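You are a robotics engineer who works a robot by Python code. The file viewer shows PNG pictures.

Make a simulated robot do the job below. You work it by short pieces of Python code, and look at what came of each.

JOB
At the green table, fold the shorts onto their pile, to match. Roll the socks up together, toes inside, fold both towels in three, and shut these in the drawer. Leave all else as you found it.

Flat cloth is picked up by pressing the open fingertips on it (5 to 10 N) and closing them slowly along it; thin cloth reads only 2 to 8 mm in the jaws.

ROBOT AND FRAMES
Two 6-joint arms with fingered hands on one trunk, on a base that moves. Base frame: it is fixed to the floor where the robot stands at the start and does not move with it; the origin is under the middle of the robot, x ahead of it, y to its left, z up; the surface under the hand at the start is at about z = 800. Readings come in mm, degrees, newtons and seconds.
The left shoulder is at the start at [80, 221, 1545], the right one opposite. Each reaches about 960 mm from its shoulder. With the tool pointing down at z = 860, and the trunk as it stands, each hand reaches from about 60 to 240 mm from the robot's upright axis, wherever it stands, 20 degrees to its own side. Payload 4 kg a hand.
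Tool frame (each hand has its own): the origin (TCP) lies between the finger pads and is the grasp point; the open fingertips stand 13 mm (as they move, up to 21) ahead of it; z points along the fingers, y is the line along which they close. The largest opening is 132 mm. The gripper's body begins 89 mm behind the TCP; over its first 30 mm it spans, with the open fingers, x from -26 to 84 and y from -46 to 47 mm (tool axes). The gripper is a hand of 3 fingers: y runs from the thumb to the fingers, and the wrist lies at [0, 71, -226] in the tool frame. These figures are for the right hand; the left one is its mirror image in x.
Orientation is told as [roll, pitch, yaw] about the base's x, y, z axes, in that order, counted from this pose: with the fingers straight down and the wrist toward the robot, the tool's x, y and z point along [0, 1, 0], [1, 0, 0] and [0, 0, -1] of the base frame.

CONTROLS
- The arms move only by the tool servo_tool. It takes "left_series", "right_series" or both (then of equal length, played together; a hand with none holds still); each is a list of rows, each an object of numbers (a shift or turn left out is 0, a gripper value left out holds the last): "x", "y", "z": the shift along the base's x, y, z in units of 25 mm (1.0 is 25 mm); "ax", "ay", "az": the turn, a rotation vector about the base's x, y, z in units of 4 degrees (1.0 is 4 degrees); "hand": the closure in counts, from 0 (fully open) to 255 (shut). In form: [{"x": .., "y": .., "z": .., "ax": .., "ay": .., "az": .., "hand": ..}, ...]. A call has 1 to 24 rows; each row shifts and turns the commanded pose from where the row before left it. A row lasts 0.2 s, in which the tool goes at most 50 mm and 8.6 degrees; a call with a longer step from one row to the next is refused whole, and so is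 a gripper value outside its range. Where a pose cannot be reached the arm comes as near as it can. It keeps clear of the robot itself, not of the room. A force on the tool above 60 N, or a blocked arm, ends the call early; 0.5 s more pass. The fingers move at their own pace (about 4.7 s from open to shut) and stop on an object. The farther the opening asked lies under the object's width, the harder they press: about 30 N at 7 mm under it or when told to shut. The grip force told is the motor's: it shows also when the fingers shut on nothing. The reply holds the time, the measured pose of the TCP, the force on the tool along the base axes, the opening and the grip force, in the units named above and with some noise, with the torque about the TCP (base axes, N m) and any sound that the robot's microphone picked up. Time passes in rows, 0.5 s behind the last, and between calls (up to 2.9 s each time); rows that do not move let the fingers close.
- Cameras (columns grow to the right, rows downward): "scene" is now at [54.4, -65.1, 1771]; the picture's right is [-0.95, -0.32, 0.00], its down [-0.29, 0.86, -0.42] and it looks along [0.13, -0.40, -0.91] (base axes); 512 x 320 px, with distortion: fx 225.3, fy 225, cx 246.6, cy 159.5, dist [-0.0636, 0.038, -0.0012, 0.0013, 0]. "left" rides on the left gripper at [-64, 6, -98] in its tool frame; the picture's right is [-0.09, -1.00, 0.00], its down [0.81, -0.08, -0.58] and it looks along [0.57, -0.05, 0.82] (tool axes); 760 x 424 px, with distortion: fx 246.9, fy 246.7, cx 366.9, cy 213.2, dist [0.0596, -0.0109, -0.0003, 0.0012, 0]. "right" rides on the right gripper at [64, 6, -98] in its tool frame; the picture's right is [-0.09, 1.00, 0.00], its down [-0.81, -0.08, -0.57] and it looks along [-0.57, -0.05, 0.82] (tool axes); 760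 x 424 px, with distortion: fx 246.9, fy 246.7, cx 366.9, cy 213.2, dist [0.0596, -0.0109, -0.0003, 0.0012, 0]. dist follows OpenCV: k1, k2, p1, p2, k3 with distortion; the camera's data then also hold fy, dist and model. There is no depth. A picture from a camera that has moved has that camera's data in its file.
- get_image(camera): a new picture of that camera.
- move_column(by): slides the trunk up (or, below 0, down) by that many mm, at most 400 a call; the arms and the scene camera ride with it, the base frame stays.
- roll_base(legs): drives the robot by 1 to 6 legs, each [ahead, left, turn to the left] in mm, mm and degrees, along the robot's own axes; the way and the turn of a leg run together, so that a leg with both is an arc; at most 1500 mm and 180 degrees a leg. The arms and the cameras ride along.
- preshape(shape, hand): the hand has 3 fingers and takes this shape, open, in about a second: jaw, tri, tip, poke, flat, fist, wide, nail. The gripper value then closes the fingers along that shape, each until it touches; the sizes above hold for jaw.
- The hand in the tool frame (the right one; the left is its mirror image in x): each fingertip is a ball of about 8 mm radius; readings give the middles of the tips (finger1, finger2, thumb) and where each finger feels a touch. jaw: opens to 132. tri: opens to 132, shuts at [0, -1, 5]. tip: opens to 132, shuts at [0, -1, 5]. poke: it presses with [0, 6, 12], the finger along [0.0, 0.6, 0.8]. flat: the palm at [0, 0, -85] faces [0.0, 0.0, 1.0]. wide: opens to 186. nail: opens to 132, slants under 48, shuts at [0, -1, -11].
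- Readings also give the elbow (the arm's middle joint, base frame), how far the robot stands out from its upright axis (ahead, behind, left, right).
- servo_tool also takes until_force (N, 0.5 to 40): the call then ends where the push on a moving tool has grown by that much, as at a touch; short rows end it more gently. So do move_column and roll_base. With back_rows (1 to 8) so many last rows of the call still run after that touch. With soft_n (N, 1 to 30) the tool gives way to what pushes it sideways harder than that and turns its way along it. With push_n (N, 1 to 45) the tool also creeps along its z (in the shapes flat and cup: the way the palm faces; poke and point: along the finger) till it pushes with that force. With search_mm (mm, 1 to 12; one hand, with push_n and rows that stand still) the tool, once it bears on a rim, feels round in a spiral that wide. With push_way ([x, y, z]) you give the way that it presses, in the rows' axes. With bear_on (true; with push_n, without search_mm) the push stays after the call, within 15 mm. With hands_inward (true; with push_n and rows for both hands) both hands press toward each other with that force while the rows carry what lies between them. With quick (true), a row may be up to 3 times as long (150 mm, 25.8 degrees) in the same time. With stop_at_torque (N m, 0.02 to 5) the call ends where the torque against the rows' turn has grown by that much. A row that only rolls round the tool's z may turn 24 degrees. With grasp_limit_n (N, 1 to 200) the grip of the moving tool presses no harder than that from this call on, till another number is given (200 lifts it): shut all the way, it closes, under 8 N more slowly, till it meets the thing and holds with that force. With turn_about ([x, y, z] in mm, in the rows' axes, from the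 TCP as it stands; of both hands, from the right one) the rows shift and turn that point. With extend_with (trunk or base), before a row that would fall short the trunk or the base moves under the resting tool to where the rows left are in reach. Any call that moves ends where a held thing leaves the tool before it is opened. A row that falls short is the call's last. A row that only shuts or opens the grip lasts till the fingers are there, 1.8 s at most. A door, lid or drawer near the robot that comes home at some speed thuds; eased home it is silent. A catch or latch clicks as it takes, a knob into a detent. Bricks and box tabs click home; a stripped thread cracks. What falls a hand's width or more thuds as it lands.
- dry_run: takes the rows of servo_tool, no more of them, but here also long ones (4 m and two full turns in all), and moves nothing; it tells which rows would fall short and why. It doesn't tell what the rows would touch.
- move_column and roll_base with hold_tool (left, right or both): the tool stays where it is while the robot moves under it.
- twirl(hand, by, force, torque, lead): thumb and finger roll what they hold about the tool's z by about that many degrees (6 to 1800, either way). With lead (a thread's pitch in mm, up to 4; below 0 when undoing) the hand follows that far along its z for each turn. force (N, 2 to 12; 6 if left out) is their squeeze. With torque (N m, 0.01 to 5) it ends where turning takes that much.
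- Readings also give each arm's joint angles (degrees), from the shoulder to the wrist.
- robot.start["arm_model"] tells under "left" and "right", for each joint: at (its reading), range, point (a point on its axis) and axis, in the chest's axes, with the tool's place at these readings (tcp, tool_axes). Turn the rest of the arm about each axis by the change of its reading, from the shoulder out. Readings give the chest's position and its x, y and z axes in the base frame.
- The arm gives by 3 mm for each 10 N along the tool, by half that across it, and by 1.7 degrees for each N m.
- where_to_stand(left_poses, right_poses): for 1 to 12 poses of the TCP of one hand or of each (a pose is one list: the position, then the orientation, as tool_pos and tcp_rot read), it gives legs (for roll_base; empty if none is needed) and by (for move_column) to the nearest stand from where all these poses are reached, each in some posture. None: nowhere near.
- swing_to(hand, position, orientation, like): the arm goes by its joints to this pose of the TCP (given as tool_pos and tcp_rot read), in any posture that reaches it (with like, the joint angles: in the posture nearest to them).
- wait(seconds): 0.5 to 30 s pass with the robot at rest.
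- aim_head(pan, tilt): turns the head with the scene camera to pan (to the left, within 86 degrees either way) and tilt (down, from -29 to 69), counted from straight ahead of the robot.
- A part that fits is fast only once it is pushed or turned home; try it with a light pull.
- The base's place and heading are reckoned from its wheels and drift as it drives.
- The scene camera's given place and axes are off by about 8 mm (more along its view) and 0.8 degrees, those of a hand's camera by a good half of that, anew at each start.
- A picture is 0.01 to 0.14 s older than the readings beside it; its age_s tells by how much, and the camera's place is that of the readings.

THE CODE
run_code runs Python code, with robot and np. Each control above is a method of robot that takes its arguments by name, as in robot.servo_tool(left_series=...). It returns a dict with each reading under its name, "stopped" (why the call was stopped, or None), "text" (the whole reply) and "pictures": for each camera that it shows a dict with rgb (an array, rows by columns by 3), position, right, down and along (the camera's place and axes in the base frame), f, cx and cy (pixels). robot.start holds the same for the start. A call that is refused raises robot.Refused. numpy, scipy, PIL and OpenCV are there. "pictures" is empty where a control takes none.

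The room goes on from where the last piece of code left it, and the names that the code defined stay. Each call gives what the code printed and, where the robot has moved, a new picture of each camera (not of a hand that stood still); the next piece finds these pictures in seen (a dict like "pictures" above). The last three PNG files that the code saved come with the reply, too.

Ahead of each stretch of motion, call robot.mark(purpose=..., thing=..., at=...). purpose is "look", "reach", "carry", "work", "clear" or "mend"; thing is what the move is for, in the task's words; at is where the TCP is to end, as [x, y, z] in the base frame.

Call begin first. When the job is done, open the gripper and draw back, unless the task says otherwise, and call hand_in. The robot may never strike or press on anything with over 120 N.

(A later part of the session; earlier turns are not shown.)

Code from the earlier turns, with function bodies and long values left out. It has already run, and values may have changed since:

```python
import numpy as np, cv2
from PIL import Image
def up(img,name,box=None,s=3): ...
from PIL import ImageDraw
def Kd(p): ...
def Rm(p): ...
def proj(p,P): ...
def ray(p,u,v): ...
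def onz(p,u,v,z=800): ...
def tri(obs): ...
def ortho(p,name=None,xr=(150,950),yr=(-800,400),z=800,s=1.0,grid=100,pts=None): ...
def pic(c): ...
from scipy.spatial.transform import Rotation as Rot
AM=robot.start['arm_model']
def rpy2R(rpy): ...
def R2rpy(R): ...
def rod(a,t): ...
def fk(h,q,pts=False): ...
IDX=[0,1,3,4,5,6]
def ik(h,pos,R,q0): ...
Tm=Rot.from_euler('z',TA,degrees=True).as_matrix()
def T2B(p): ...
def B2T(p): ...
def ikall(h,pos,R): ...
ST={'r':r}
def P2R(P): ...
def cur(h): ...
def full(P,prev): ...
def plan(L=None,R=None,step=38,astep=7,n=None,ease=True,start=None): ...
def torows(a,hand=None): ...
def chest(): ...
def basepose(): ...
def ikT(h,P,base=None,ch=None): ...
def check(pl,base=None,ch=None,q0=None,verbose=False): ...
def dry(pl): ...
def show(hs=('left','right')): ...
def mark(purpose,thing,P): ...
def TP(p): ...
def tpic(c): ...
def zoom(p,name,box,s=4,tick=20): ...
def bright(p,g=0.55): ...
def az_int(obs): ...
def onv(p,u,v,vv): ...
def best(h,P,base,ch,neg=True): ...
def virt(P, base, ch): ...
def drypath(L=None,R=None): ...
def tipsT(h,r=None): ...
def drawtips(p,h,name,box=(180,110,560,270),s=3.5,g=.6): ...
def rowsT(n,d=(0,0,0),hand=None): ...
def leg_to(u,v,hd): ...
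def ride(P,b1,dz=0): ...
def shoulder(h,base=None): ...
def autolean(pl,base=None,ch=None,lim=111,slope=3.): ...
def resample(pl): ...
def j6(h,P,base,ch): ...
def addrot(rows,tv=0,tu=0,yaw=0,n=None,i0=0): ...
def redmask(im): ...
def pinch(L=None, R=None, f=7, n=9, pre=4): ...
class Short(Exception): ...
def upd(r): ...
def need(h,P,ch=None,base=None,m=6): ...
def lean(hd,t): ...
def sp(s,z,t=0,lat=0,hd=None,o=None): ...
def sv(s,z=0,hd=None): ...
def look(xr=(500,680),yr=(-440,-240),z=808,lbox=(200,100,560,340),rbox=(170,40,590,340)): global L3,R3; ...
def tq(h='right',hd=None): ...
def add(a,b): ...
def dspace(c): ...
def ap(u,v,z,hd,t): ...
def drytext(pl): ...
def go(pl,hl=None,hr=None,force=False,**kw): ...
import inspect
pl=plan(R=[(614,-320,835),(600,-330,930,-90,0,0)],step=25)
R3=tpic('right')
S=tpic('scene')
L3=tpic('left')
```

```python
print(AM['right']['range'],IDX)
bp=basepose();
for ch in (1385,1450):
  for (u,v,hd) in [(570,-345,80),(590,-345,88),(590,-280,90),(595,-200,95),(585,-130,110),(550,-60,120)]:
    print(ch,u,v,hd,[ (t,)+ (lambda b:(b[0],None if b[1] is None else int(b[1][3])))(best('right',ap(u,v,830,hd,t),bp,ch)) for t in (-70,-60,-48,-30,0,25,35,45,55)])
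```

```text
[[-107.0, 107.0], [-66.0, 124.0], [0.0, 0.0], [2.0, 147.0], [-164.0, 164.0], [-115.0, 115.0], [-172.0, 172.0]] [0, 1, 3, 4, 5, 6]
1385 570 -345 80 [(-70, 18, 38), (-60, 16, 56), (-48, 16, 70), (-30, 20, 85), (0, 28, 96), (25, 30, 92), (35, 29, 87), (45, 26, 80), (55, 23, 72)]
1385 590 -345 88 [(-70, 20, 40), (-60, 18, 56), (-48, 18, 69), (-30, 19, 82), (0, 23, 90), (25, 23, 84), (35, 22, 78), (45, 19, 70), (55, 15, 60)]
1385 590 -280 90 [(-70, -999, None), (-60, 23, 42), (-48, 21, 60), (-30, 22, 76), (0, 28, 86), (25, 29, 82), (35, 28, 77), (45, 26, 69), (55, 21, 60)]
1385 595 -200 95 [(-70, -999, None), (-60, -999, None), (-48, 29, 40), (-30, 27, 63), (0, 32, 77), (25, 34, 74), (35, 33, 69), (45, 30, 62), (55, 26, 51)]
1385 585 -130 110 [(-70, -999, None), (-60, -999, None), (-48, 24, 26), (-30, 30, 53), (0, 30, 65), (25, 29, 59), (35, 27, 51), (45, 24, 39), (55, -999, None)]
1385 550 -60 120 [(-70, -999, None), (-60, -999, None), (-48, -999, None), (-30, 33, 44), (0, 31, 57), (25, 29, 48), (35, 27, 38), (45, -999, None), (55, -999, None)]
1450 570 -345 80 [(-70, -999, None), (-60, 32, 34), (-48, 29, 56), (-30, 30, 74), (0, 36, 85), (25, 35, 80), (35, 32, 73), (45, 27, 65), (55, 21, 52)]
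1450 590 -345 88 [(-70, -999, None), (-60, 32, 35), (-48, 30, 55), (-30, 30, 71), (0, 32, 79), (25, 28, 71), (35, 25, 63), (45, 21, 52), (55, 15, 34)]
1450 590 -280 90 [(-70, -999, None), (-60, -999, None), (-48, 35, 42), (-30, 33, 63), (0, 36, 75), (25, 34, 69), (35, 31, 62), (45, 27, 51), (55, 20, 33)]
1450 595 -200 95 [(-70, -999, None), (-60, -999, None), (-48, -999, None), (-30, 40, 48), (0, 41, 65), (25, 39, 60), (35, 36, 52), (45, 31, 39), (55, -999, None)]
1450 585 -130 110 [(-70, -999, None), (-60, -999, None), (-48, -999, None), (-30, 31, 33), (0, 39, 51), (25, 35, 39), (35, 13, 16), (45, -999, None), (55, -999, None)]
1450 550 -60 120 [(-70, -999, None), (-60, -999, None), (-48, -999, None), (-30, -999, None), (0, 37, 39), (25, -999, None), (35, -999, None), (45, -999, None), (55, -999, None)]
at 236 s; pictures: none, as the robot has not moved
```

```python
P=ap(566,-340,845,80,5)
pl=plan(R=[P],step=25);check(pl)
mark('reach','socks: both toes',ap(566,-340,822,80,5))
r=go(pl,hr=178);show(('right',));print(np.round(tipsT('right'),1))
R3=tpic('right')
ortho(R3,'o2.png',xr=(480,660),yr=(-440,-220),s=4.5,z=806,grid=25,pts=tipsT('right'))
```

```text
right margins [12, 13, 16, 19, 23, 26, 27] end q [-23.   6.   0.  98.  42. -87. 113.]
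  >> left_still pressing with: 9
right [ 566.1 -340.4  846.  -100.     0.9    4.6] F [-0.2  0.   0.1] w 39.4 g 0.0 q [-24   6   0  99  42 -88 114]
t 238.3 base [ 118.2 -258.4  -14.7] ch 1385.5 stopped None []
[[ 573.6 -369.5  839.2]
 [ 549.4 -365.7  838.8]
 [ 571.3 -311.5  845.4]]
at 238 s; pictures: scene, right, o2.png
```

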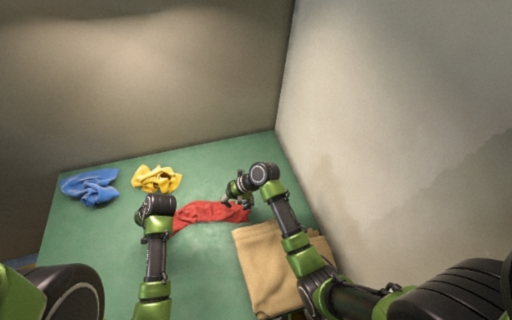

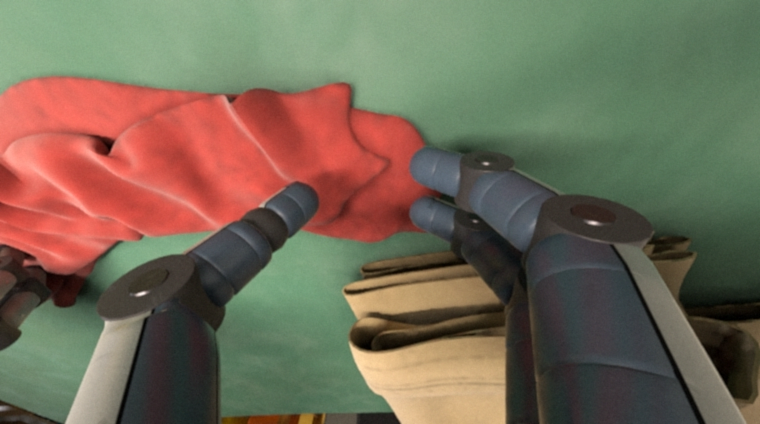

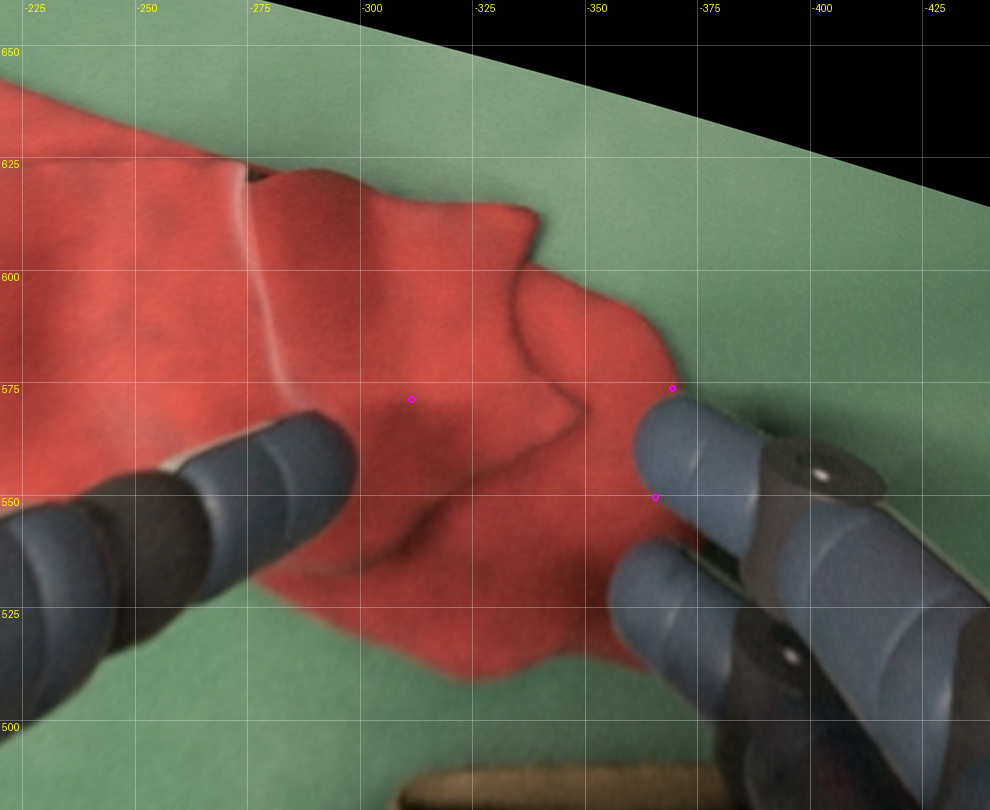

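```python
r=go(plan(R=[ap(564,-333,822,80,5)],step=12))
e=np.array([np.cos(np.radians(80)),np.sin(np.radians(80)),0])
r=pinch(R=(178,e*18),f=8,n=9,pre=4);show(('right',))
c=cur('right')
mark('work','socks: fold the toes over',ap(580,-325,850,85,5))
r=go(plan(R=[ap(c[0]+4,c[1]-3,845,82,5)],step=10));show()
R3=tpic('right')
zoom(R3,'a.png',(140,40,560,300),2.5)
```

```text
>> left_still pressing with: 9
  >> left_mean force: [-0.04, 0.04, 9.32]
  >> left_still pressing with: 9
  >> right_mean force: [-1.12, -1.93, 8.93]
right [ 567.5 -314.3  814.  -100.     1.1    5. ] F [-0.4 -2.1  8.6] w 10.6 g 30.2 q [-27   6   0  93  42 -81 112]
t 243.4 base [ 118.2 -258.3  -14.7] ch 1385.5 stopped None []
  >> left_still pressing with: 9
left [ 5.512e+02 -4.270e+01  8.163e+02 -1.078e+02  4.000e-01 -3.000e-01] F [-1.1 -0.2  9.7] w 4.2 g 0.8 q [   6  -15    0  116  -39  -92 -104]
right [ 5.710e+02 -3.162e+02  8.418e+02 -9.820e+01  5.000e-01  5.100e+00] F [-0.4  0.3 -0.5] w 8.3 g 30.4 q [-26   8   0  96  42 -86 114]
t 244.9 base [ 118.2 -258.3  -14.7] ch 1385.5 stopped None []
at 245 s; pictures: scene, right, a.png
```

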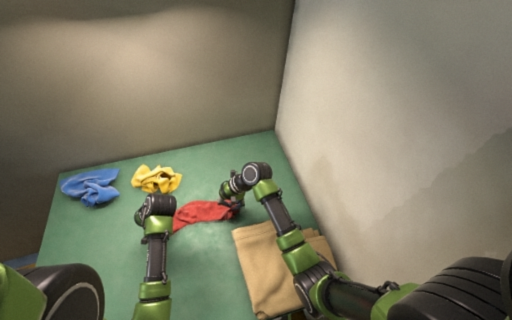

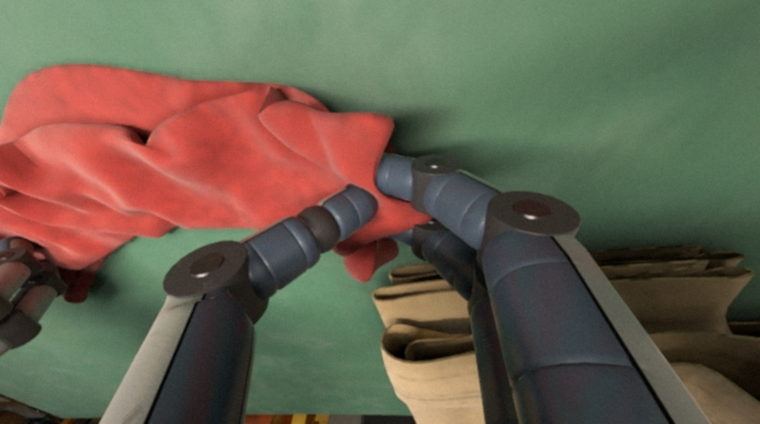

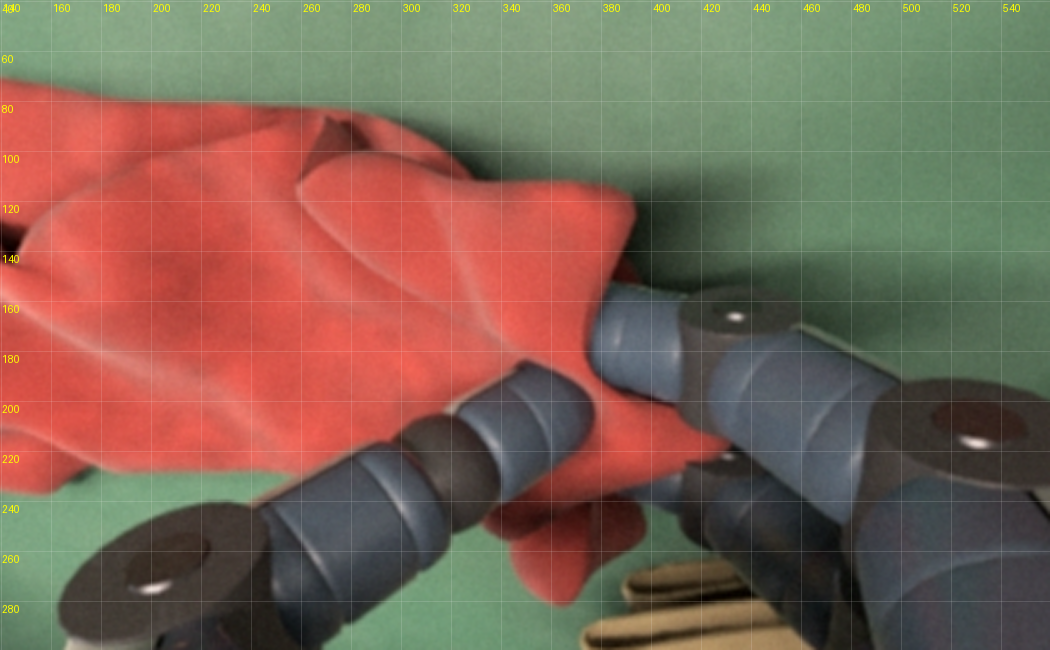

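```python
pl=plan(R=[ap(596,-350,846,86,-10)],step=5,ease=False);check(pl)
r=go(pl,until_force=3);show()
R3=tpic('right');L3=tpic('left')
ortho(R3,'o2.png',xr=(480,700),yr=(-420,-120),s=3.5,z=812,grid=25,pts=tipsT('right'))
zoom(L3,'a.png',(0,120,380,424),2.5)
```

```text
right margins [29, 28, 27, 26, 25, 24, 23, 22, 21, 21] end q [-28.  14.   0.  90.  29. -94. 112.]
  >> left_still pressing with: 9
left [ 5.513e+02 -4.270e+01  8.163e+02 -1.078e+02  5.000e-01 -4.000e-01] F [-0.6 -0.7 10. ] w 4.5 g 0.2 q [   6  -15    0  116  -39  -92 -104]
right [ 5.959e+02 -3.498e+02  8.464e+02 -9.390e+01 -8.000e-01 -9.900e+00] F [-0.7  1.4 -0.2] w 8.0 g 29.9 q [-28  14   0  91  29 -94 112]
t 250.3 base [ 118.2 -258.3  -14.7] ch 1385.4 stopped None []
at 251 s; pictures: scene, right, o2.png, a.png
```

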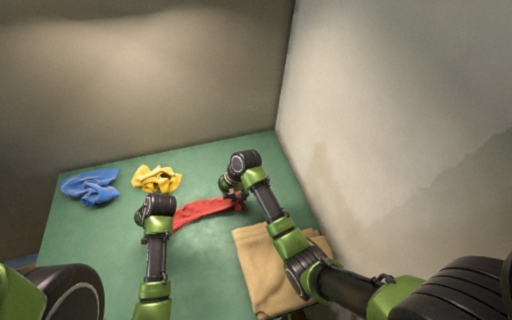

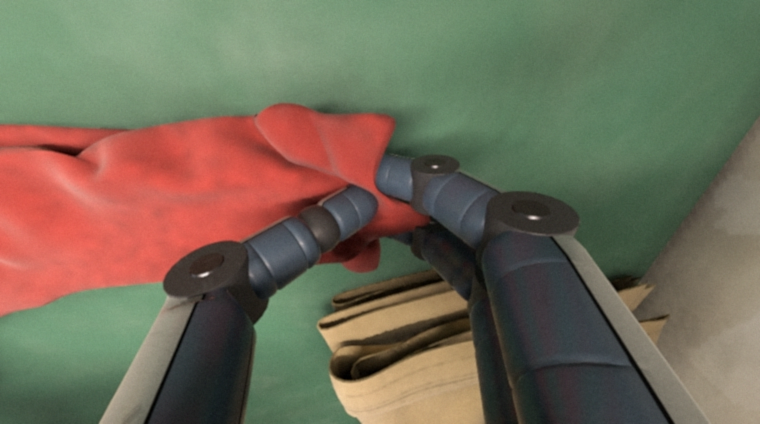

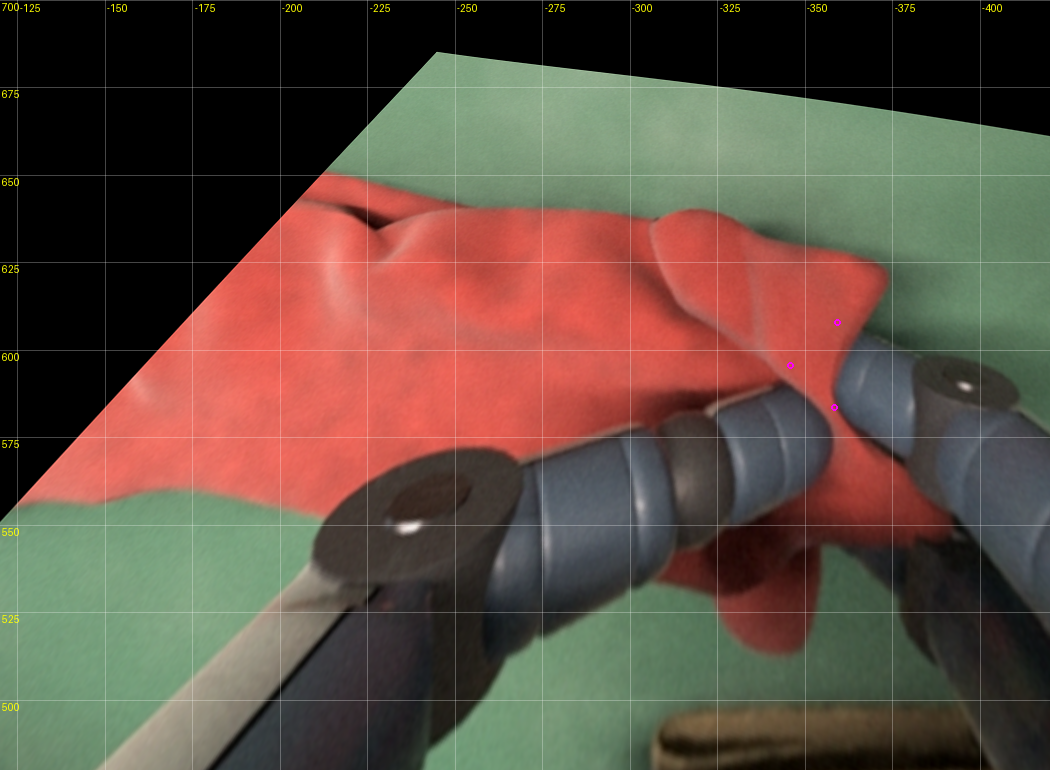

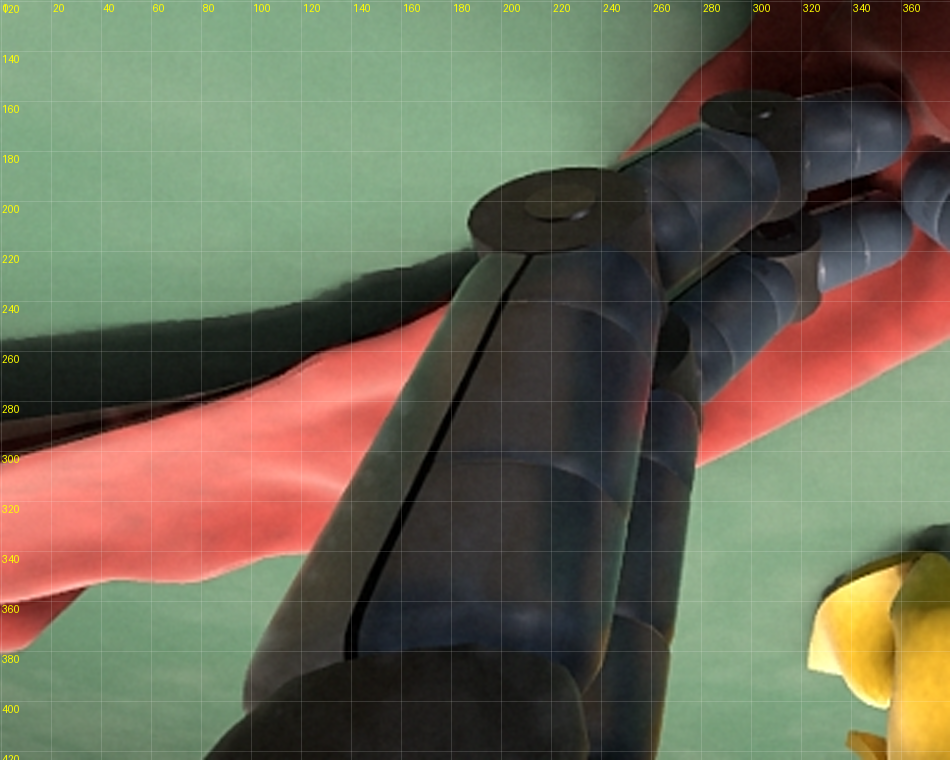

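```python
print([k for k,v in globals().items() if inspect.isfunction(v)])
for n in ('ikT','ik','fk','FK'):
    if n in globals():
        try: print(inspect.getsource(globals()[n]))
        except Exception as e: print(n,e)
print({k:(np.round(B2T(v),0)) for k,v in ST['r'].items() if 'elbow' in k})
for k,v in globals().copy().items():
    if isinstance(v,dict) and 'rgb' in v and k.startswith('L'): print(k,np.round(v['position']),np.round(v['along'],2))
```

```text
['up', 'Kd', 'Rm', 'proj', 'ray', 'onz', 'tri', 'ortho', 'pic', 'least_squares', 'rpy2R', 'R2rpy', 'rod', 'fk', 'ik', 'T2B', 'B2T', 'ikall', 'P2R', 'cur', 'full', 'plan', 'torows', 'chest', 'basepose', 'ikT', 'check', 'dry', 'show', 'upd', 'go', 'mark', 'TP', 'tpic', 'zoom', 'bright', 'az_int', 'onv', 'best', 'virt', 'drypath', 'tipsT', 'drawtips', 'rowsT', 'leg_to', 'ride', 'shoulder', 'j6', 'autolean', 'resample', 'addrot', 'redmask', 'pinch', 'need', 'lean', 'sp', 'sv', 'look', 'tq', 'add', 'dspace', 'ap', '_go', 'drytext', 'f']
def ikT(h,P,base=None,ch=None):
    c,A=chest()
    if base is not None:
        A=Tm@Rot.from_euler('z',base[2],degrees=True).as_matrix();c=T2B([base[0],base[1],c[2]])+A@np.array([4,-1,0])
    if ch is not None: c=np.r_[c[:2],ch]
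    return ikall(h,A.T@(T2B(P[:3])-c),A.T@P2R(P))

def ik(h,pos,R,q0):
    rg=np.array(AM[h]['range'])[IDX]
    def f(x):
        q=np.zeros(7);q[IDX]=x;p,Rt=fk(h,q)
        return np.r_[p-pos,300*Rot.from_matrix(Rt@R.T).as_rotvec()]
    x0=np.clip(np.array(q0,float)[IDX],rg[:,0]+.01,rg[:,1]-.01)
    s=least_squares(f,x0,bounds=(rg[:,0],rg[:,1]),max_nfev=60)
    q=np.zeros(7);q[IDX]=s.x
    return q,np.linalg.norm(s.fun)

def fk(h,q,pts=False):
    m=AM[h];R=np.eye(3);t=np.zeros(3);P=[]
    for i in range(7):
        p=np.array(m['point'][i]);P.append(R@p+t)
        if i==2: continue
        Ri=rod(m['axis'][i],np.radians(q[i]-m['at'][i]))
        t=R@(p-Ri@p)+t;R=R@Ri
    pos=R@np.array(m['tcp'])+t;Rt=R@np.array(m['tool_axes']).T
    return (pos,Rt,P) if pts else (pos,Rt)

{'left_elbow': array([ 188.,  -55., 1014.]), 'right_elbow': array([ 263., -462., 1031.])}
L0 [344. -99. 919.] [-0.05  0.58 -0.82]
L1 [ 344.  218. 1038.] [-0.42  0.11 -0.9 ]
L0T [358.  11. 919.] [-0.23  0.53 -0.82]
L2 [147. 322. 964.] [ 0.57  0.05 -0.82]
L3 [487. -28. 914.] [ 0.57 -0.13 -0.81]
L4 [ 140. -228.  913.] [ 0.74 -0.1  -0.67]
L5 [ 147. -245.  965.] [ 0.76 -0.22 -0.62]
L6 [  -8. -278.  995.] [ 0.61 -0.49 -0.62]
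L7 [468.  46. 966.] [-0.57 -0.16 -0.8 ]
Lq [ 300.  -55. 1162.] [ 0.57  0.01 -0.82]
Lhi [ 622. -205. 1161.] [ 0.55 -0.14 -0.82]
at 251 s; pictures: none, as the robot has not moved
```

```python
def armpts(h,P,base=None,ch=None):
    P=np.array(P,float);m,q=best(h,P,base,ch)
    if q is None: return m,None,None
    c,A=chest()
    if base is not None:
        A=Tm@Rot.from_euler('z',base[2],degrees=True).as_matrix();c=T2B([base[0],base[1],c[2]])+A@np.array([4,-1,0])
    if ch is not None: c=np.r_[c[:2],ch]
    pos,Rt,J=fk(h,q,True);W=lambda x:B2T(c+A@x)
    sx=1 if h=='right' else -1
    tl=lambda x:W(pos+Rt@np.array(x,float))
    caps=[(W(J[1]),W(J[3]),60),(W(J[3]),W(J[5]),48),(W(J[5]),tl([0,71,-226]),50),(tl([0,71,-226]),tl([0,0,-140]),48),(tl([0,0,-140]),tl([0,0,-50]),50),(tl([0,0,-40]),tl([0,0,0]),28),(tl([64*sx,6,-98]),tl([50*sx,6,-130]),28)]
    return m,q,caps
def capd(A,B):
    t=np.linspace(0,1,12)[:,None];b=1e9
    for a0,a1,ra in A:
        pa=a0+t*(a1-a0)
        for b0,b1,rb in B:
            pb=b0+t*(b1-b0);b=min(b,np.linalg.norm(pa[:,None]-pb[None],axis=2).min()-ra-rb)
    return b
RC=[armpts('right',ap(597,v,835,90,t))[2] for v,t in [(-287,-48),(-240,-48),(-200,-48),(-330,30),(-260,35),(-287,0)]]
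print([[np.round(c[1]) for c in C[:3]] for C in RC[:1]])
res=[]
for u in (400,440,470):
  for v in (-120,-170,-220):
    for yaw in (-90,-115,-140):
      for tu,tv in ((20,-20),(35,-25),(20,-40),(35,0),(0,-30)):
        m,q,C=armpts('left',(u,v,860,yaw,tu,tv))
        if C is None or m<8: continue
        d=min(capd(C,c) for c in RC)
        cam=C[-1][0];e=np.array([555,-290,815])-cam
        res.append((round(d),m,(u,v,860,yaw,tu,tv),cam.round(),q))
res.sort(key=lambda x:x[3][1])
for x in res:
    if x[0]>15: print(x)
```

```text
8, -82, -64]))
(52, 12, (440, -220, 860, -115, 20, -40), array([ 355., -149.,  897.]), array([-24, -44,   0, 134, -23, -64, -59]))
(33, 8, (400, -170, 860, -90, 20, -20), array([ 308., -148.,  930.]), array([ -39,  -42,    0,  139,  -27, -102,  -34]))
(41, 13, (470, -170, 860, -90, 35, -25), array([ 364., -148.,  901.]), array([-29, -42,   0, 134, -34, -81, -32]))
(45, 20, (470, -220, 860, -140, 35, -25), array([ 385., -148.,  888.]), array([-54, -40,   0, 126, -64, -77, -44]))
(82, 11, (400, -220, 860, -115, 20, -40), array([ 313., -147.,  894.]), array([-42, -49,   0, 135, -30, -69, -40]))
(36, 14, (470, -220, 860, -115, 20, -40), array([ 383., -147.,  893.]), array([-16, -40,   0, 132, -19, -63, -68]))
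(90, 11, (400, -170, 860, -90, 35, -25), array([ 293., -144.,  901.]), array([-63, -49,   0, 136, -34, -97,  -1]))
(51, 13, (400, -220, 860, -140, 20, -20), array([ 328., -143.,  918.]), array([-65, -41,   0, 134, -50, -94, -53]))
(64, 12, (440, -170, 860, -90, 35, -25), array([ 331., -143.,  899.]), array([-40, -46,   0, 135, -35, -86, -21]))
(64, 20, (440, -220, 860, -140, 35, -25), array([ 354., -142.,  889.]), array([-67, -42,   0, 127, -63, -89, -38]))
(28, 9, (400, -220, 860, -140, 0, -30), array([ 352., -131.,  920.]), array([-26, -41,   0, 137, -18, -73, -90]))
(36, 16, (470, -220, 860, -140, 20, -40), array([ 406., -131.,  891.]), array([-16, -43,   0, 131, -26, -43, -81]))
(84, 14, (400, -220, 860, -140, 20, -40), array([ 331., -130.,  889.]), array([-52, -52,   0, 133, -48, -60, -40]))
(61, 15, (440, -220, 860, -140, 20, -40), array([ 371., -129.,  888.]), array([-27, -48,   0, 132, -36, -45, -66]))
(56, 9, (400, -170, 860, -115, 20, -20), array([ 315., -125.,  922.]), array([-50, -45,   0, 138, -39, -94, -43]))
(39, 17, (470, -170, 860, -140, 35, 0), array([ 377., -122.,  914.]), array([-58, -35,   0, 124, -70, -98, -63]))
(62, 10, (440, -170, 860, -90, 20, -40), array([ 350., -121.,  914.]), array([  5, -43,   0, 136,  -4, -75, -73]))
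(30, 10, (440, -170, 860, -115, 20, -20), array([ 353., -121.,  918.]), array([-33, -41,   0, 136, -38, -86, -58]))
(42, 12, (470, -170, 860, -90, 20, -40), array([ 378., -121.,  913.]), array([  7, -38,   0, 134,  -3, -78, -75]))
(93, 8, (400, -170, 860, -90, 20, -40), array([ 305., -119.,  912.]), array([  0, -51,   0, 138,  -6, -70, -67]))
(51, 15, (470, -170, 860, -115, 35, -25), array([ 367., -119.,  887.]), array([-37, -45,   0, 131, -49, -73, -39]))
(112, 10, (400, -170, 860, -115, 35, -25), array([ 299., -116.,  887.]), array([ -80,  -49,    0,  132,  -46, -104,   -8]))
(78, 14, (440, -170, 860, -115, 35, -25), array([ 339., -114.,  889.]), array([-52, -48,   0, 132, -51, -84, -27]))
(31, 8, (400, -170, 860, -115, 0, -30), array([ 343., -103.,  936.]), array([ -8, -40,   0, 139, -13, -86, -89]))
(41, 14, (470, -120, 860, -115, 35, 0), array([ 365., -101.,  906.]), array([ -46,  -38,    0,  128,  -61, -101,  -48]))
(71, 11, (440, -170, 860, -115, 20, -40), array([ 356., -100.,  896.]), array([  3, -48,   0, 135,  -8, -53, -88]))
(76, 10, (400, -170, 860, -140, 20, -20), array([329., -99., 915.]), array([-59, -49,   0, 136, -50, -85, -52]))
(105, 10, (400, -170, 860, -115, 20, -40), array([316., -98., 900.]), array([ -7, -55,   0, 137, -16, -50, -75]))
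(40, 8, (440, -120, 860, -90, 20, -20), array([348., -98., 930.]), array([ -9, -42,   0, 139, -26, -88, -61]))
(43, 13, (470, -170, 860, -115, 20, -40), array([384., -98., 899.]), array([  6, -43,   0, 134,  -6, -57, -92]))
(21, 10, (470, -120, 860, -90, 20, -20), array([375., -97., 924.]), array([ -4, -37,   0, 136, -25, -89, -66]))
(33, 12, (470, -170, 860, -140, 20, -20), array([397., -97., 915.]), array([-25, -42,   0, 134, -42, -64, -80]))
(54, 11, (440, -170, 860, -140, 20, -20), array([366., -96., 914.]), array([-37, -46,   0, 135, -47, -70, -69]))
(121, 8, (400, -120, 860, -90, 35, -25), array([293., -95., 898.]), array([-47, -57,   0, 137, -36, -82, -11]))
(47, 18, (470, -170, 860, -140, 35, -25), array([385., -95., 892.]), array([-40, -48,   0, 129, -65, -62, -46]))
(85, 10, (440, -120, 860, -90, 35, -25), array([331., -94., 896.]), array([-14, -52,   0, 136, -32, -67, -41]))
(80, 16, (440, -170, 860, -140, 35, -25), array([353., -94., 888.]), array([-62, -50,   0, 129, -64, -81, -35]))
(54, 11, (470, -120, 860, -90, 35, -25), array([362., -93., 898.]), array([ -5, -47,   0, 135, -29, -66, -51]))
(27, 10, (440, -170, 860, -140, 0, -30), array([397., -81., 921.]), array([   1,  -38,    0,  136,   -6,  -69, -118]))
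(58, 8, (400, -170, 860, -140, 0, -30), array([352., -80., 922.]), array([  -4,  -46,    0,  139,   -9,  -65, -111]))
(70, 14, (440, -170, 860, -140, 20, -40), array([375., -80., 890.]), array([   9,  -51,    0,  133,    4,  -32, -121]))
(43, 15, (470, -170, 860, -140, 20, -40), array([401., -80., 885.]), array([  11,  -46,    0,  131,    6,  -36, -123]))
(112, 8, (400, -170, 860, -140, 20, -40), array([327., -78., 883.]), array([   0,  -58,    0,  133,  -11,  -27, -102]))
(20, 10, (440, -120, 860, -90, 0, -30), array([377., -78., 948.]), array([  13,  -29,    0,  134,  -10, -105,  -91]))
(46, 9, (400, -120, 860, -90, 0, -30), array([341., -77., 950.]), array([  13,  -36,    0,  138,  -10, -101,  -90]))
(78, 12, (440, -120, 860, -140, 35, 0), array([347., -76., 916.]), array([ -66,  -44,    0,  128,  -68, -103,  -55]))
(51, 19, (470, -120, 860, -140, 35, 0), array([378., -76., 914.]), array([-50, -42,   0, 127, -70, -89, -62]))
(123, 8, (400, -120, 860, -115, 35, -25), array([298., -72., 890.]), array([ -88,  -57,    0,  134,  -42, -104,    2]))
(116, 9, (400, -120, 860, -90, 20, -40), array([307., -71., 914.]), array([  38,  -50,    0,  138,    7,  -71, -108]))
(64, 8, (440, -120, 860, -115, 20, -20), array([351., -71., 919.]), array([-13, -47,   0, 138, -34, -71, -72]))
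(76, 11, (440, -120, 860, -90, 20, -40), array([348., -70., 914.]), array([ 30, -43,   0, 136,   4, -75, -99]))
(49, 13, (470, -120, 860, -90, 20, -40), array([376., -70., 913.]), array([ 27, -38,   0, 134,   3, -78, -96]))
(45, 10, (470, -120, 860, -115, 20, -20), array([381., -70., 916.]), array([ -6, -42,   0, 136, -31, -70, -80]))
(48, 14, (470, -120, 860, -115, 35, -25), array([373., -70., 892.]), array([-10, -50,   0, 133, -44, -51, -56]))
(87, 11, (440, -120, 860, -115, 35, -25), array([336., -66., 887.]), array([-27, -55,   0, 133, -51, -61, -39]))
(117, 10, (400, -120, 860, -115, 20, -40), array([312., -53., 895.]), array([  50,  -54,    0,  136,   24,  -56, -147]))
(45, 10, (440, -120, 860, -115, 0, -30), array([375., -53., 932.]), array([  15,  -35,    0,  136,   -7,  -86, -111]))
(96, 8, (400, -120, 860, -140, 20, -20), array([331., -51., 919.]), array([-36, -57,   0, 138, -50, -63, -62]))
(22, 13, (470, -120, 860, -115, 0, -30), array([413., -51., 937.]), array([  15,  -29,    0,  134,   -7,  -88, -112]))
(73, 12, (440, -120, 860, -115, 20, -40), array([357., -49., 898.]), array([  35,  -47,    0,  135,   14,  -56, -128]))
(46, 13, (470, -120, 860, -115, 20, -40), array([386., -49., 895.]), array([  30,  -42,    0,  133,   10,  -58, -121]))
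(42, 11, (470, -120, 860, -140, 20, -20), array([400., -49., 914.]), array([  -2,  -46,    0,  135,  -30,  -47, -101]))
(52, 13, (470, -120, 860, -140, 35, -25), array([384., -47., 891.]), array([ -4, -53,   0, 130, -58, -29, -64]))
(76, 10, (440, -120, 860, -140, 20, -20), array([364., -46., 917.]), array([ -9, -52,   0, 137, -37, -48, -90]))
(82, 8, (440, -120, 860, -140, 35, -25), array([354., -46., 888.]), array([-30, -57,   0, 130, -69, -50, -42]))
(53, 10, (440, -120, 860, -140, 0, -30), array([396., -34., 924.]), array([  21,  -39,    0,  137,    5,  -68, -139]))
(32, 12, (470, -120, 860, -140, 0, -30), array([421., -32., 920.]), array([  20,  -34,    0,  134,    4,  -71, -138]))
(58, 12, (400, -120, 860, -140, 20, -40), array([329., -30., 886.]), array([ 76, -54,   0, 133,  50, -67, 159]))
(42, 8, (470, -120, 860, -140, 20, -40), array([406., -25., 889.]), array([  40,  -44,    0,  131,   34,  -47, -164]))
at 251 s; pictures: none, as the robot has not moved
```

```python
for x in [x for x in res if x[0]>15][:16]: print(x)
print(np.round([c[1] for c in RC[0]]))
```

```text
(54, 10, (400, -220, 860, -90, 35, -25), array([ 292., -193.,  899.]), array([ -68,  -40,    0,  133,  -34, -105,   -1]))
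(35, 14, (440, -220, 860, -90, 35, -25), array([ 332., -192.,  898.]), array([-52, -38,   0, 132, -36, -97, -15]))
(57, 10, (400, -220, 860, -90, 20, -40), array([ 308., -172.,  915.]), array([-29, -46,   0, 137, -13, -78, -38]))
(56, 17, (440, -220, 860, -115, 35, -25), array([ 339., -172.,  888.]), array([-61, -39,   0, 129, -50, -94, -26]))
(72, 8, (400, -220, 860, -115, 35, -25), array([ 300., -171.,  892.]), array([ -78,  -40,    0,  130,  -48, -107,  -14]))
(28, 12, (440, -220, 860, -90, 20, -40), array([ 348., -171.,  914.]), array([-17, -40,   0, 135, -10, -80, -51]))
(25, 11, (400, -220, 860, -115, 20, -20), array([ 311., -167.,  916.]), array([ -58,  -37,    0,  134,  -39, -104,  -40]))
(40, 18, (470, -220, 860, -115, 35, -25), array([ 368., -166.,  890.]), array([-49, -38,   0, 129, -50, -86, -34]))
(81, 9, (400, -220, 860, -140, 35, -25), array([ 315., -151.,  891.]), array([ -87,  -41,    0,  127,  -61, -106,  -28]))
(24, 14, (440, -220, 860, -140, 20, -20), array([ 369., -151.,  918.]), array([-49, -38,   0, 133, -48, -82, -64]))
(52, 12, (440, -220, 860, -115, 20, -40), array([ 355., -149.,  897.]), array([-24, -44,   0, 134, -23, -64, -59]))
(33, 8, (400, -170, 860, -90, 20, -20), array([ 308., -148.,  930.]), array([ -39,  -42,    0,  139,  -27, -102,  -34]))
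(41, 13, (470, -170, 860, -90, 35, -25), array([ 364., -148.,  901.]), array([-29, -42,   0, 134, -34, -81, -32]))
(45, 20, (470, -220, 860, -140, 35, -25), array([ 385., -148.,  888.]), array([-54, -40,   0, 126, -64, -77, -44]))
(82, 11, (400, -220, 860, -115, 20, -40), array([ 313., -147.,  894.]), array([-42, -49,   0, 135, -30, -69, -40]))
(36, 14, (470, -220, 860, -115, 20, -40), array([ 383., -147.,  893.]), array([-16, -40,   0, 132, -19, -63, -68]))
[[ 317. -363. 1080.]
 [ 595. -166. 1036.]
 [ 595. -166. 1036.]
 [ 595. -183.  926.]
 [ 595. -251.  867.]
 [ 596. -288.  834.]
 [ 645. -195.  924.]]
at 251 s; pictures: none, as the robot has not moved
```

```python
def clear(pl):
    hs=['left','right'];N=len(next(iter(pl.values())));out=[]
    for i in range(0,N,2):
        C=[armpts(h,pl[h][i] if h in pl else cur(h))[2] for h in hs]
        out.append(None if any(c is None for c in C) else int(capd(*C)))
    print('clearance',out)
cl=cur('left')
pl=plan(L=[(cl[0],cl[1],818),(545,-43,850,-108,2,0),(480,-120,885,-106,22,-14),(440,-215,875,-105,35,-25)],
        R=[ap(597,-335,848,88,-12),ap(597,-330,851,89,-16),ap(597,-320,856,90,-26),ap(597,-303,853,90,-44)],step=30)
check(pl);clear(pl);print(drytext(pl))
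```

```text
left margins [22, 22, 20, 19, 16, 11, 8, 7, 8, 9, 12, 13] end q [-57. -40.   0. 133. -45. -96. -23.]
right margins [20, 20, 19, 19, 18, 17, 17, 17, 17, 16, 16, 17] end q [-47.  26.   0.  69.  -3. -98. 122.]
clearance [135, 121, 136, 115, 86, 84]
every row is in reach
left fingertips at the last pose, as now bent (base frame): [[339.0, -344.0, 863.0], [357.0, -351.0, 878.0], [357.0, -336.0, 868.0]]
right fingertips at the last pose, as now bent (base frame): [[484.0, -484.0, 856.0], [461.0, -477.0, 857.0], [476.0, -470.0, 852.0]]
at 254 s; pictures: scene
```

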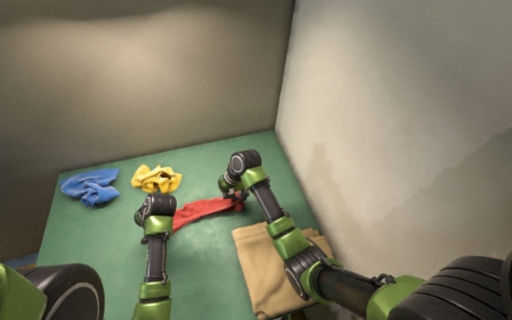

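```python
mark('work','socks: fold the toes over',ap(597,-288,834,90,-48))
r=go(pl,hl=80);show()
L3=tpic('left');R3=tpic('right')
zoom(L3,'a.png',(260,120,500,280),4.5)
```

```text
left [ 439.3 -214.4  871.4 -105.1   34.6  -24.9] F [-0.9 -0.2  0.6] w 90.9 g 0.1 q [-58 -40   0 133 -44 -96 -22]
right [ 5.972e+02 -3.035e+02  8.523e+02 -9.020e+01 -2.000e-01 -4.400e+01] F [-1.1 -0.6  0.4] w 8.0 g 30.3 q [-47  26   0  70  -3 -98 122]
t 257.6 base [ 118.2 -258.3  -14.7] ch 1385.4 stopped None []
at 258 s; pictures: scene, right, left, a.png
```

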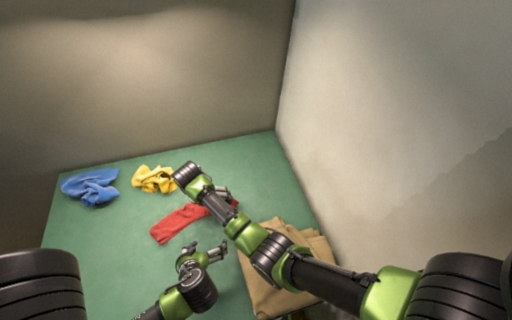

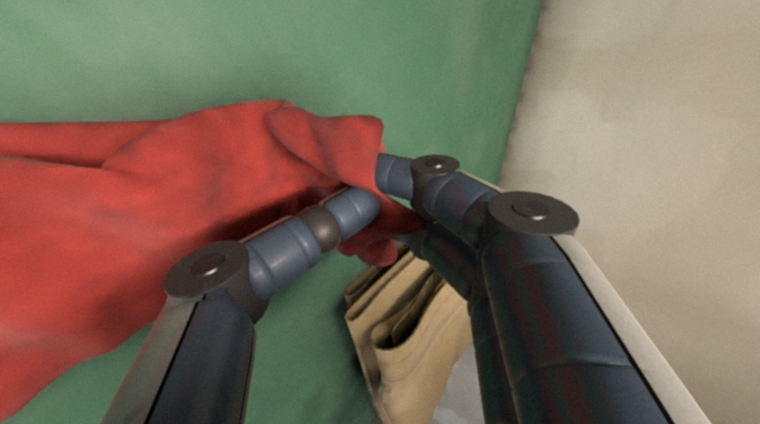

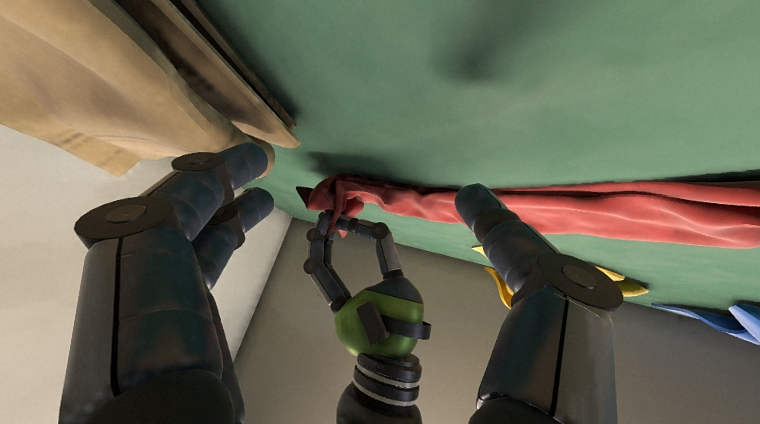

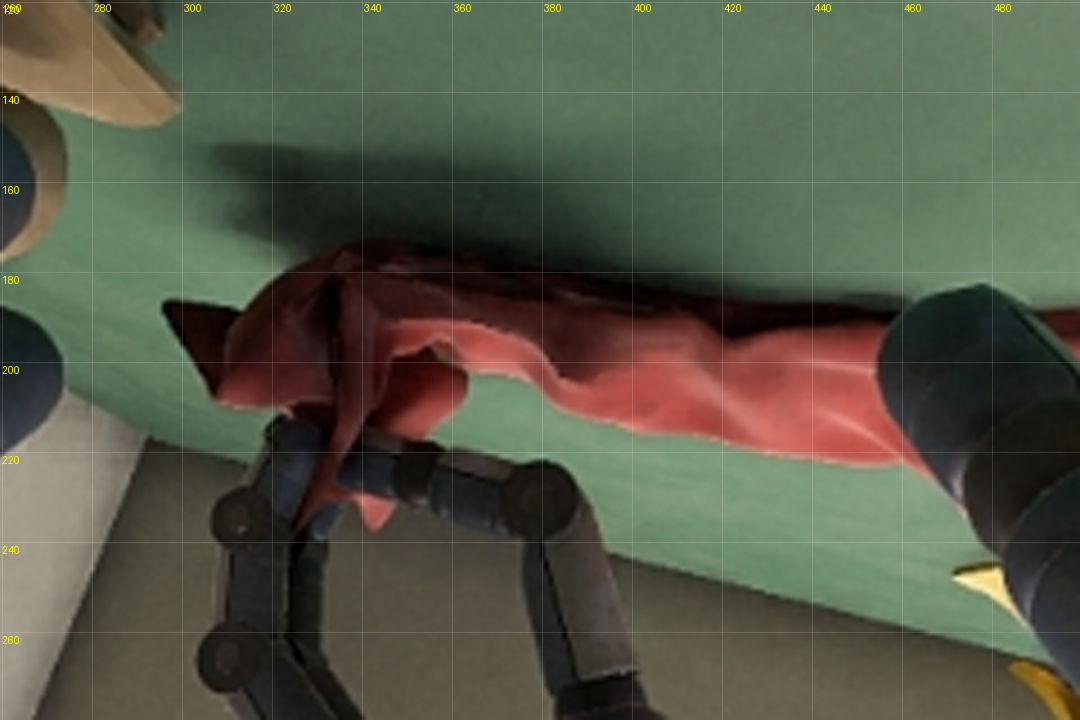

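```python
def side(p,name,u0=575,vr=(-380,-160),zr=(780,900),s=5,g=20,gain=1.0,gam=0.7):
    H=int((zr[1]-zr[0])*s);W=int((vr[1]-vr[0])*s)
    Z=zr[1]-(np.arange(H)+.5)/s;V=vr[1]-(np.arange(W)+.5)/s
    ZZ,VV=np.meshgrid(Z,V,indexing='ij')
    uv=proj(p,np.stack([np.full_like(ZZ,u0),VV,ZZ],-1)).reshape(H,W,2).astype(np.float32)
    im=cv2.remap(p['rgb'],uv[...,0],uv[...,1],cv2.INTER_CUBIC)
    im=(np.clip((im/255.)**gam*gain,0,1)*255).astype(np.uint8)
    I=Image.fromarray(im).convert('RGB');d=ImageDraw.Draw(I,'RGBA')
    for z in range(int(np.ceil(zr[0]/g))*g,int(zr[1])+1,g):
        r_=(zr[1]-z)*s;d.line([(0,r_),(W,r_)],fill=(255,255,255,45));d.text((2,r_+1),str(z),fill=(255,255,0,255))
    for v in range(int(np.ceil(vr[0]/g))*g,int(vr[1])+1,g):
        c_=(vr[1]-v)*s;d.line([(c_,0),(c_,H)],fill=(255,255,255,45));d.text((c_+2,2),str(v),fill=(255,255,0,255))
    I.save(name)
side(L3,'a.png',u0=575)
print(np.round(tipsT('right'),1))
```

```text
[[ 609.8 -312.4  854.8]
 [ 585.6 -312.1  856.3]
 [ 596.7 -299.5  851.5]]
at 258 s; pictures: a.png
```

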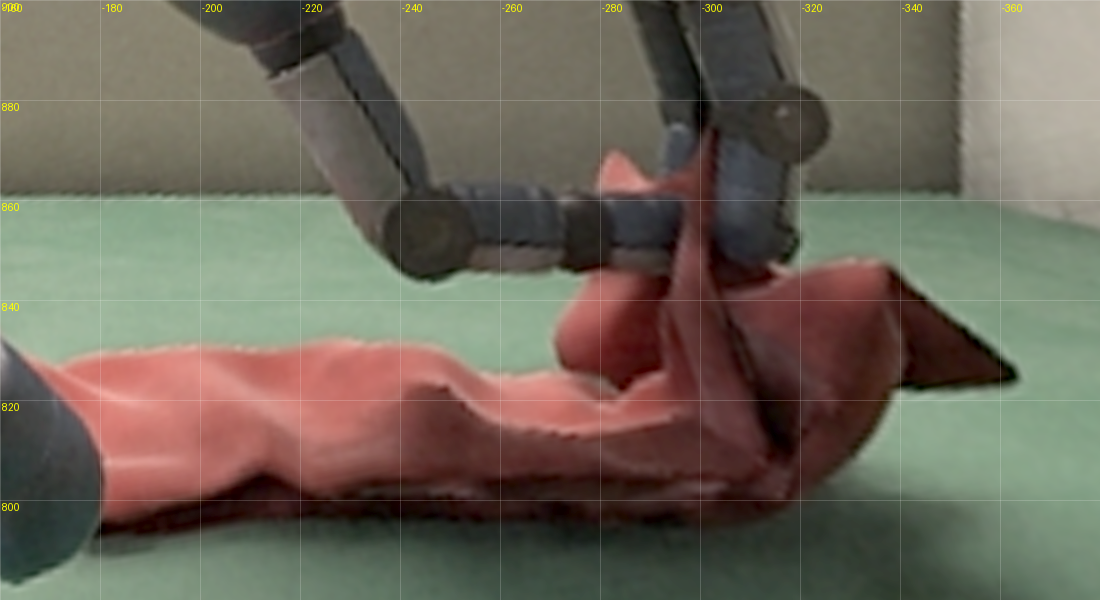

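```python
pl=plan(R=[ap(597,-293,842,90,-46),ap(597,-286,825,90,-46)],step=8)
r=go(pl);show(('right',))
L3=tpic('left');side(L3,'a.png',u0=575)
```

```text
right [ 5.967e+02 -2.863e+02  8.250e+02 -9.000e+01  1.000e-01 -4.630e+01] F [-1.3  0.3  1.4] w 8.0 g 30.6 q [-50  29   0  60  -5 -92 125]
t 262.8 base [ 118.2 -258.3  -14.7] ch 1385.4 stopped None []
at 263 s; pictures: scene, right, a.png
```

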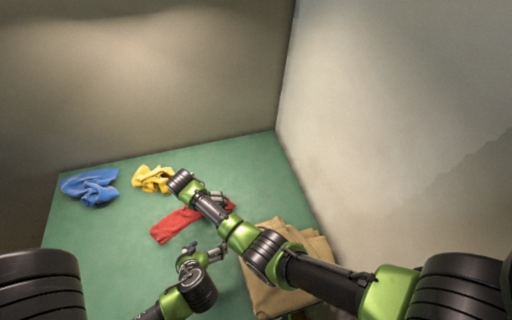

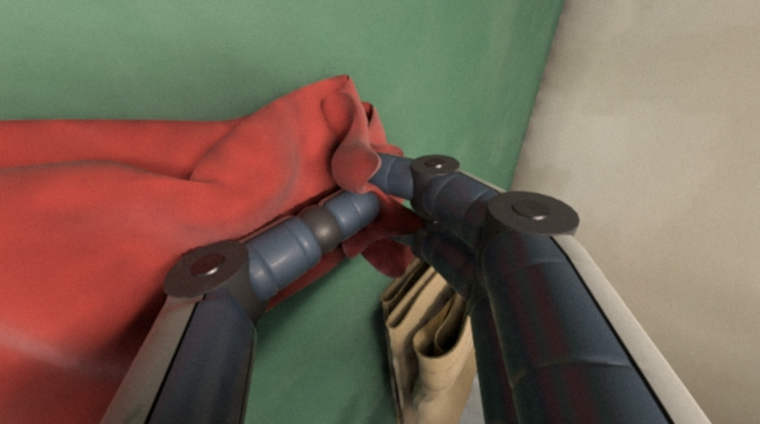

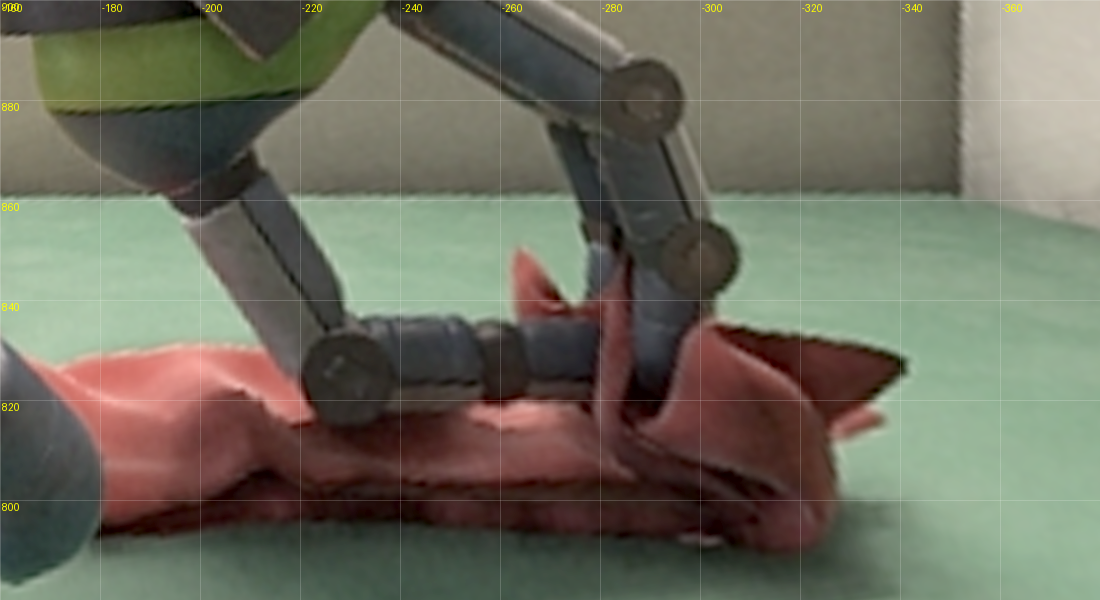

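```python
pl=plan(R=[ap(597,-278,831,90,-30),ap(597,-252,831,90,-10),ap(597,-250,848,90,-2),ap(597,-290,866,90,10),ap(596,-325,856,90,14)],step=14,astep=6)
N=len(pl['right'])-1;print(N);check(pl)
k=int(np.argmax(pl['right'][:,1]))
mark('work','socks: roll, second turn',ap(596,-325,822,90,14))
r=go(pl,hr=[215]*k+[168]*(N-k));show(('right',));print(np.round(tipsT('right'),1))
L3=tpic('left');side(L3,'a.png',u0=575);R3=tpic('right')
ortho(R3,'o2.png',xr=(520,680),yr=(-400,-200),s=5,z=818,grid=25,pts=tipsT('right'))
```

```text
15
right margins [22, 22, 22, 22, 23, 25, 26, 28, 27, 27, 26, 25, 24, 23, 22, 22] end q [-20.  12.   0.  89.  54. -92. 102.]
right [ 5.960e+02 -3.249e+02  8.565e+02 -8.970e+01 -1.000e-01  1.400e+01] F [ 0.4  0.1 -0.5] w 44.2 g 0.0 q [-20  12   0  89  54 -93 102]
t 267.4 base [ 118.2 -258.3  -14.7] ch 1385.4 stopped None []
[[ 608.1 -352.8  844.1]
 [ 584.4 -352.1  843.3]
 [ 596.2 -294.   859.5]]
at 267 s; pictures: scene, right, a.png, o2.png
```

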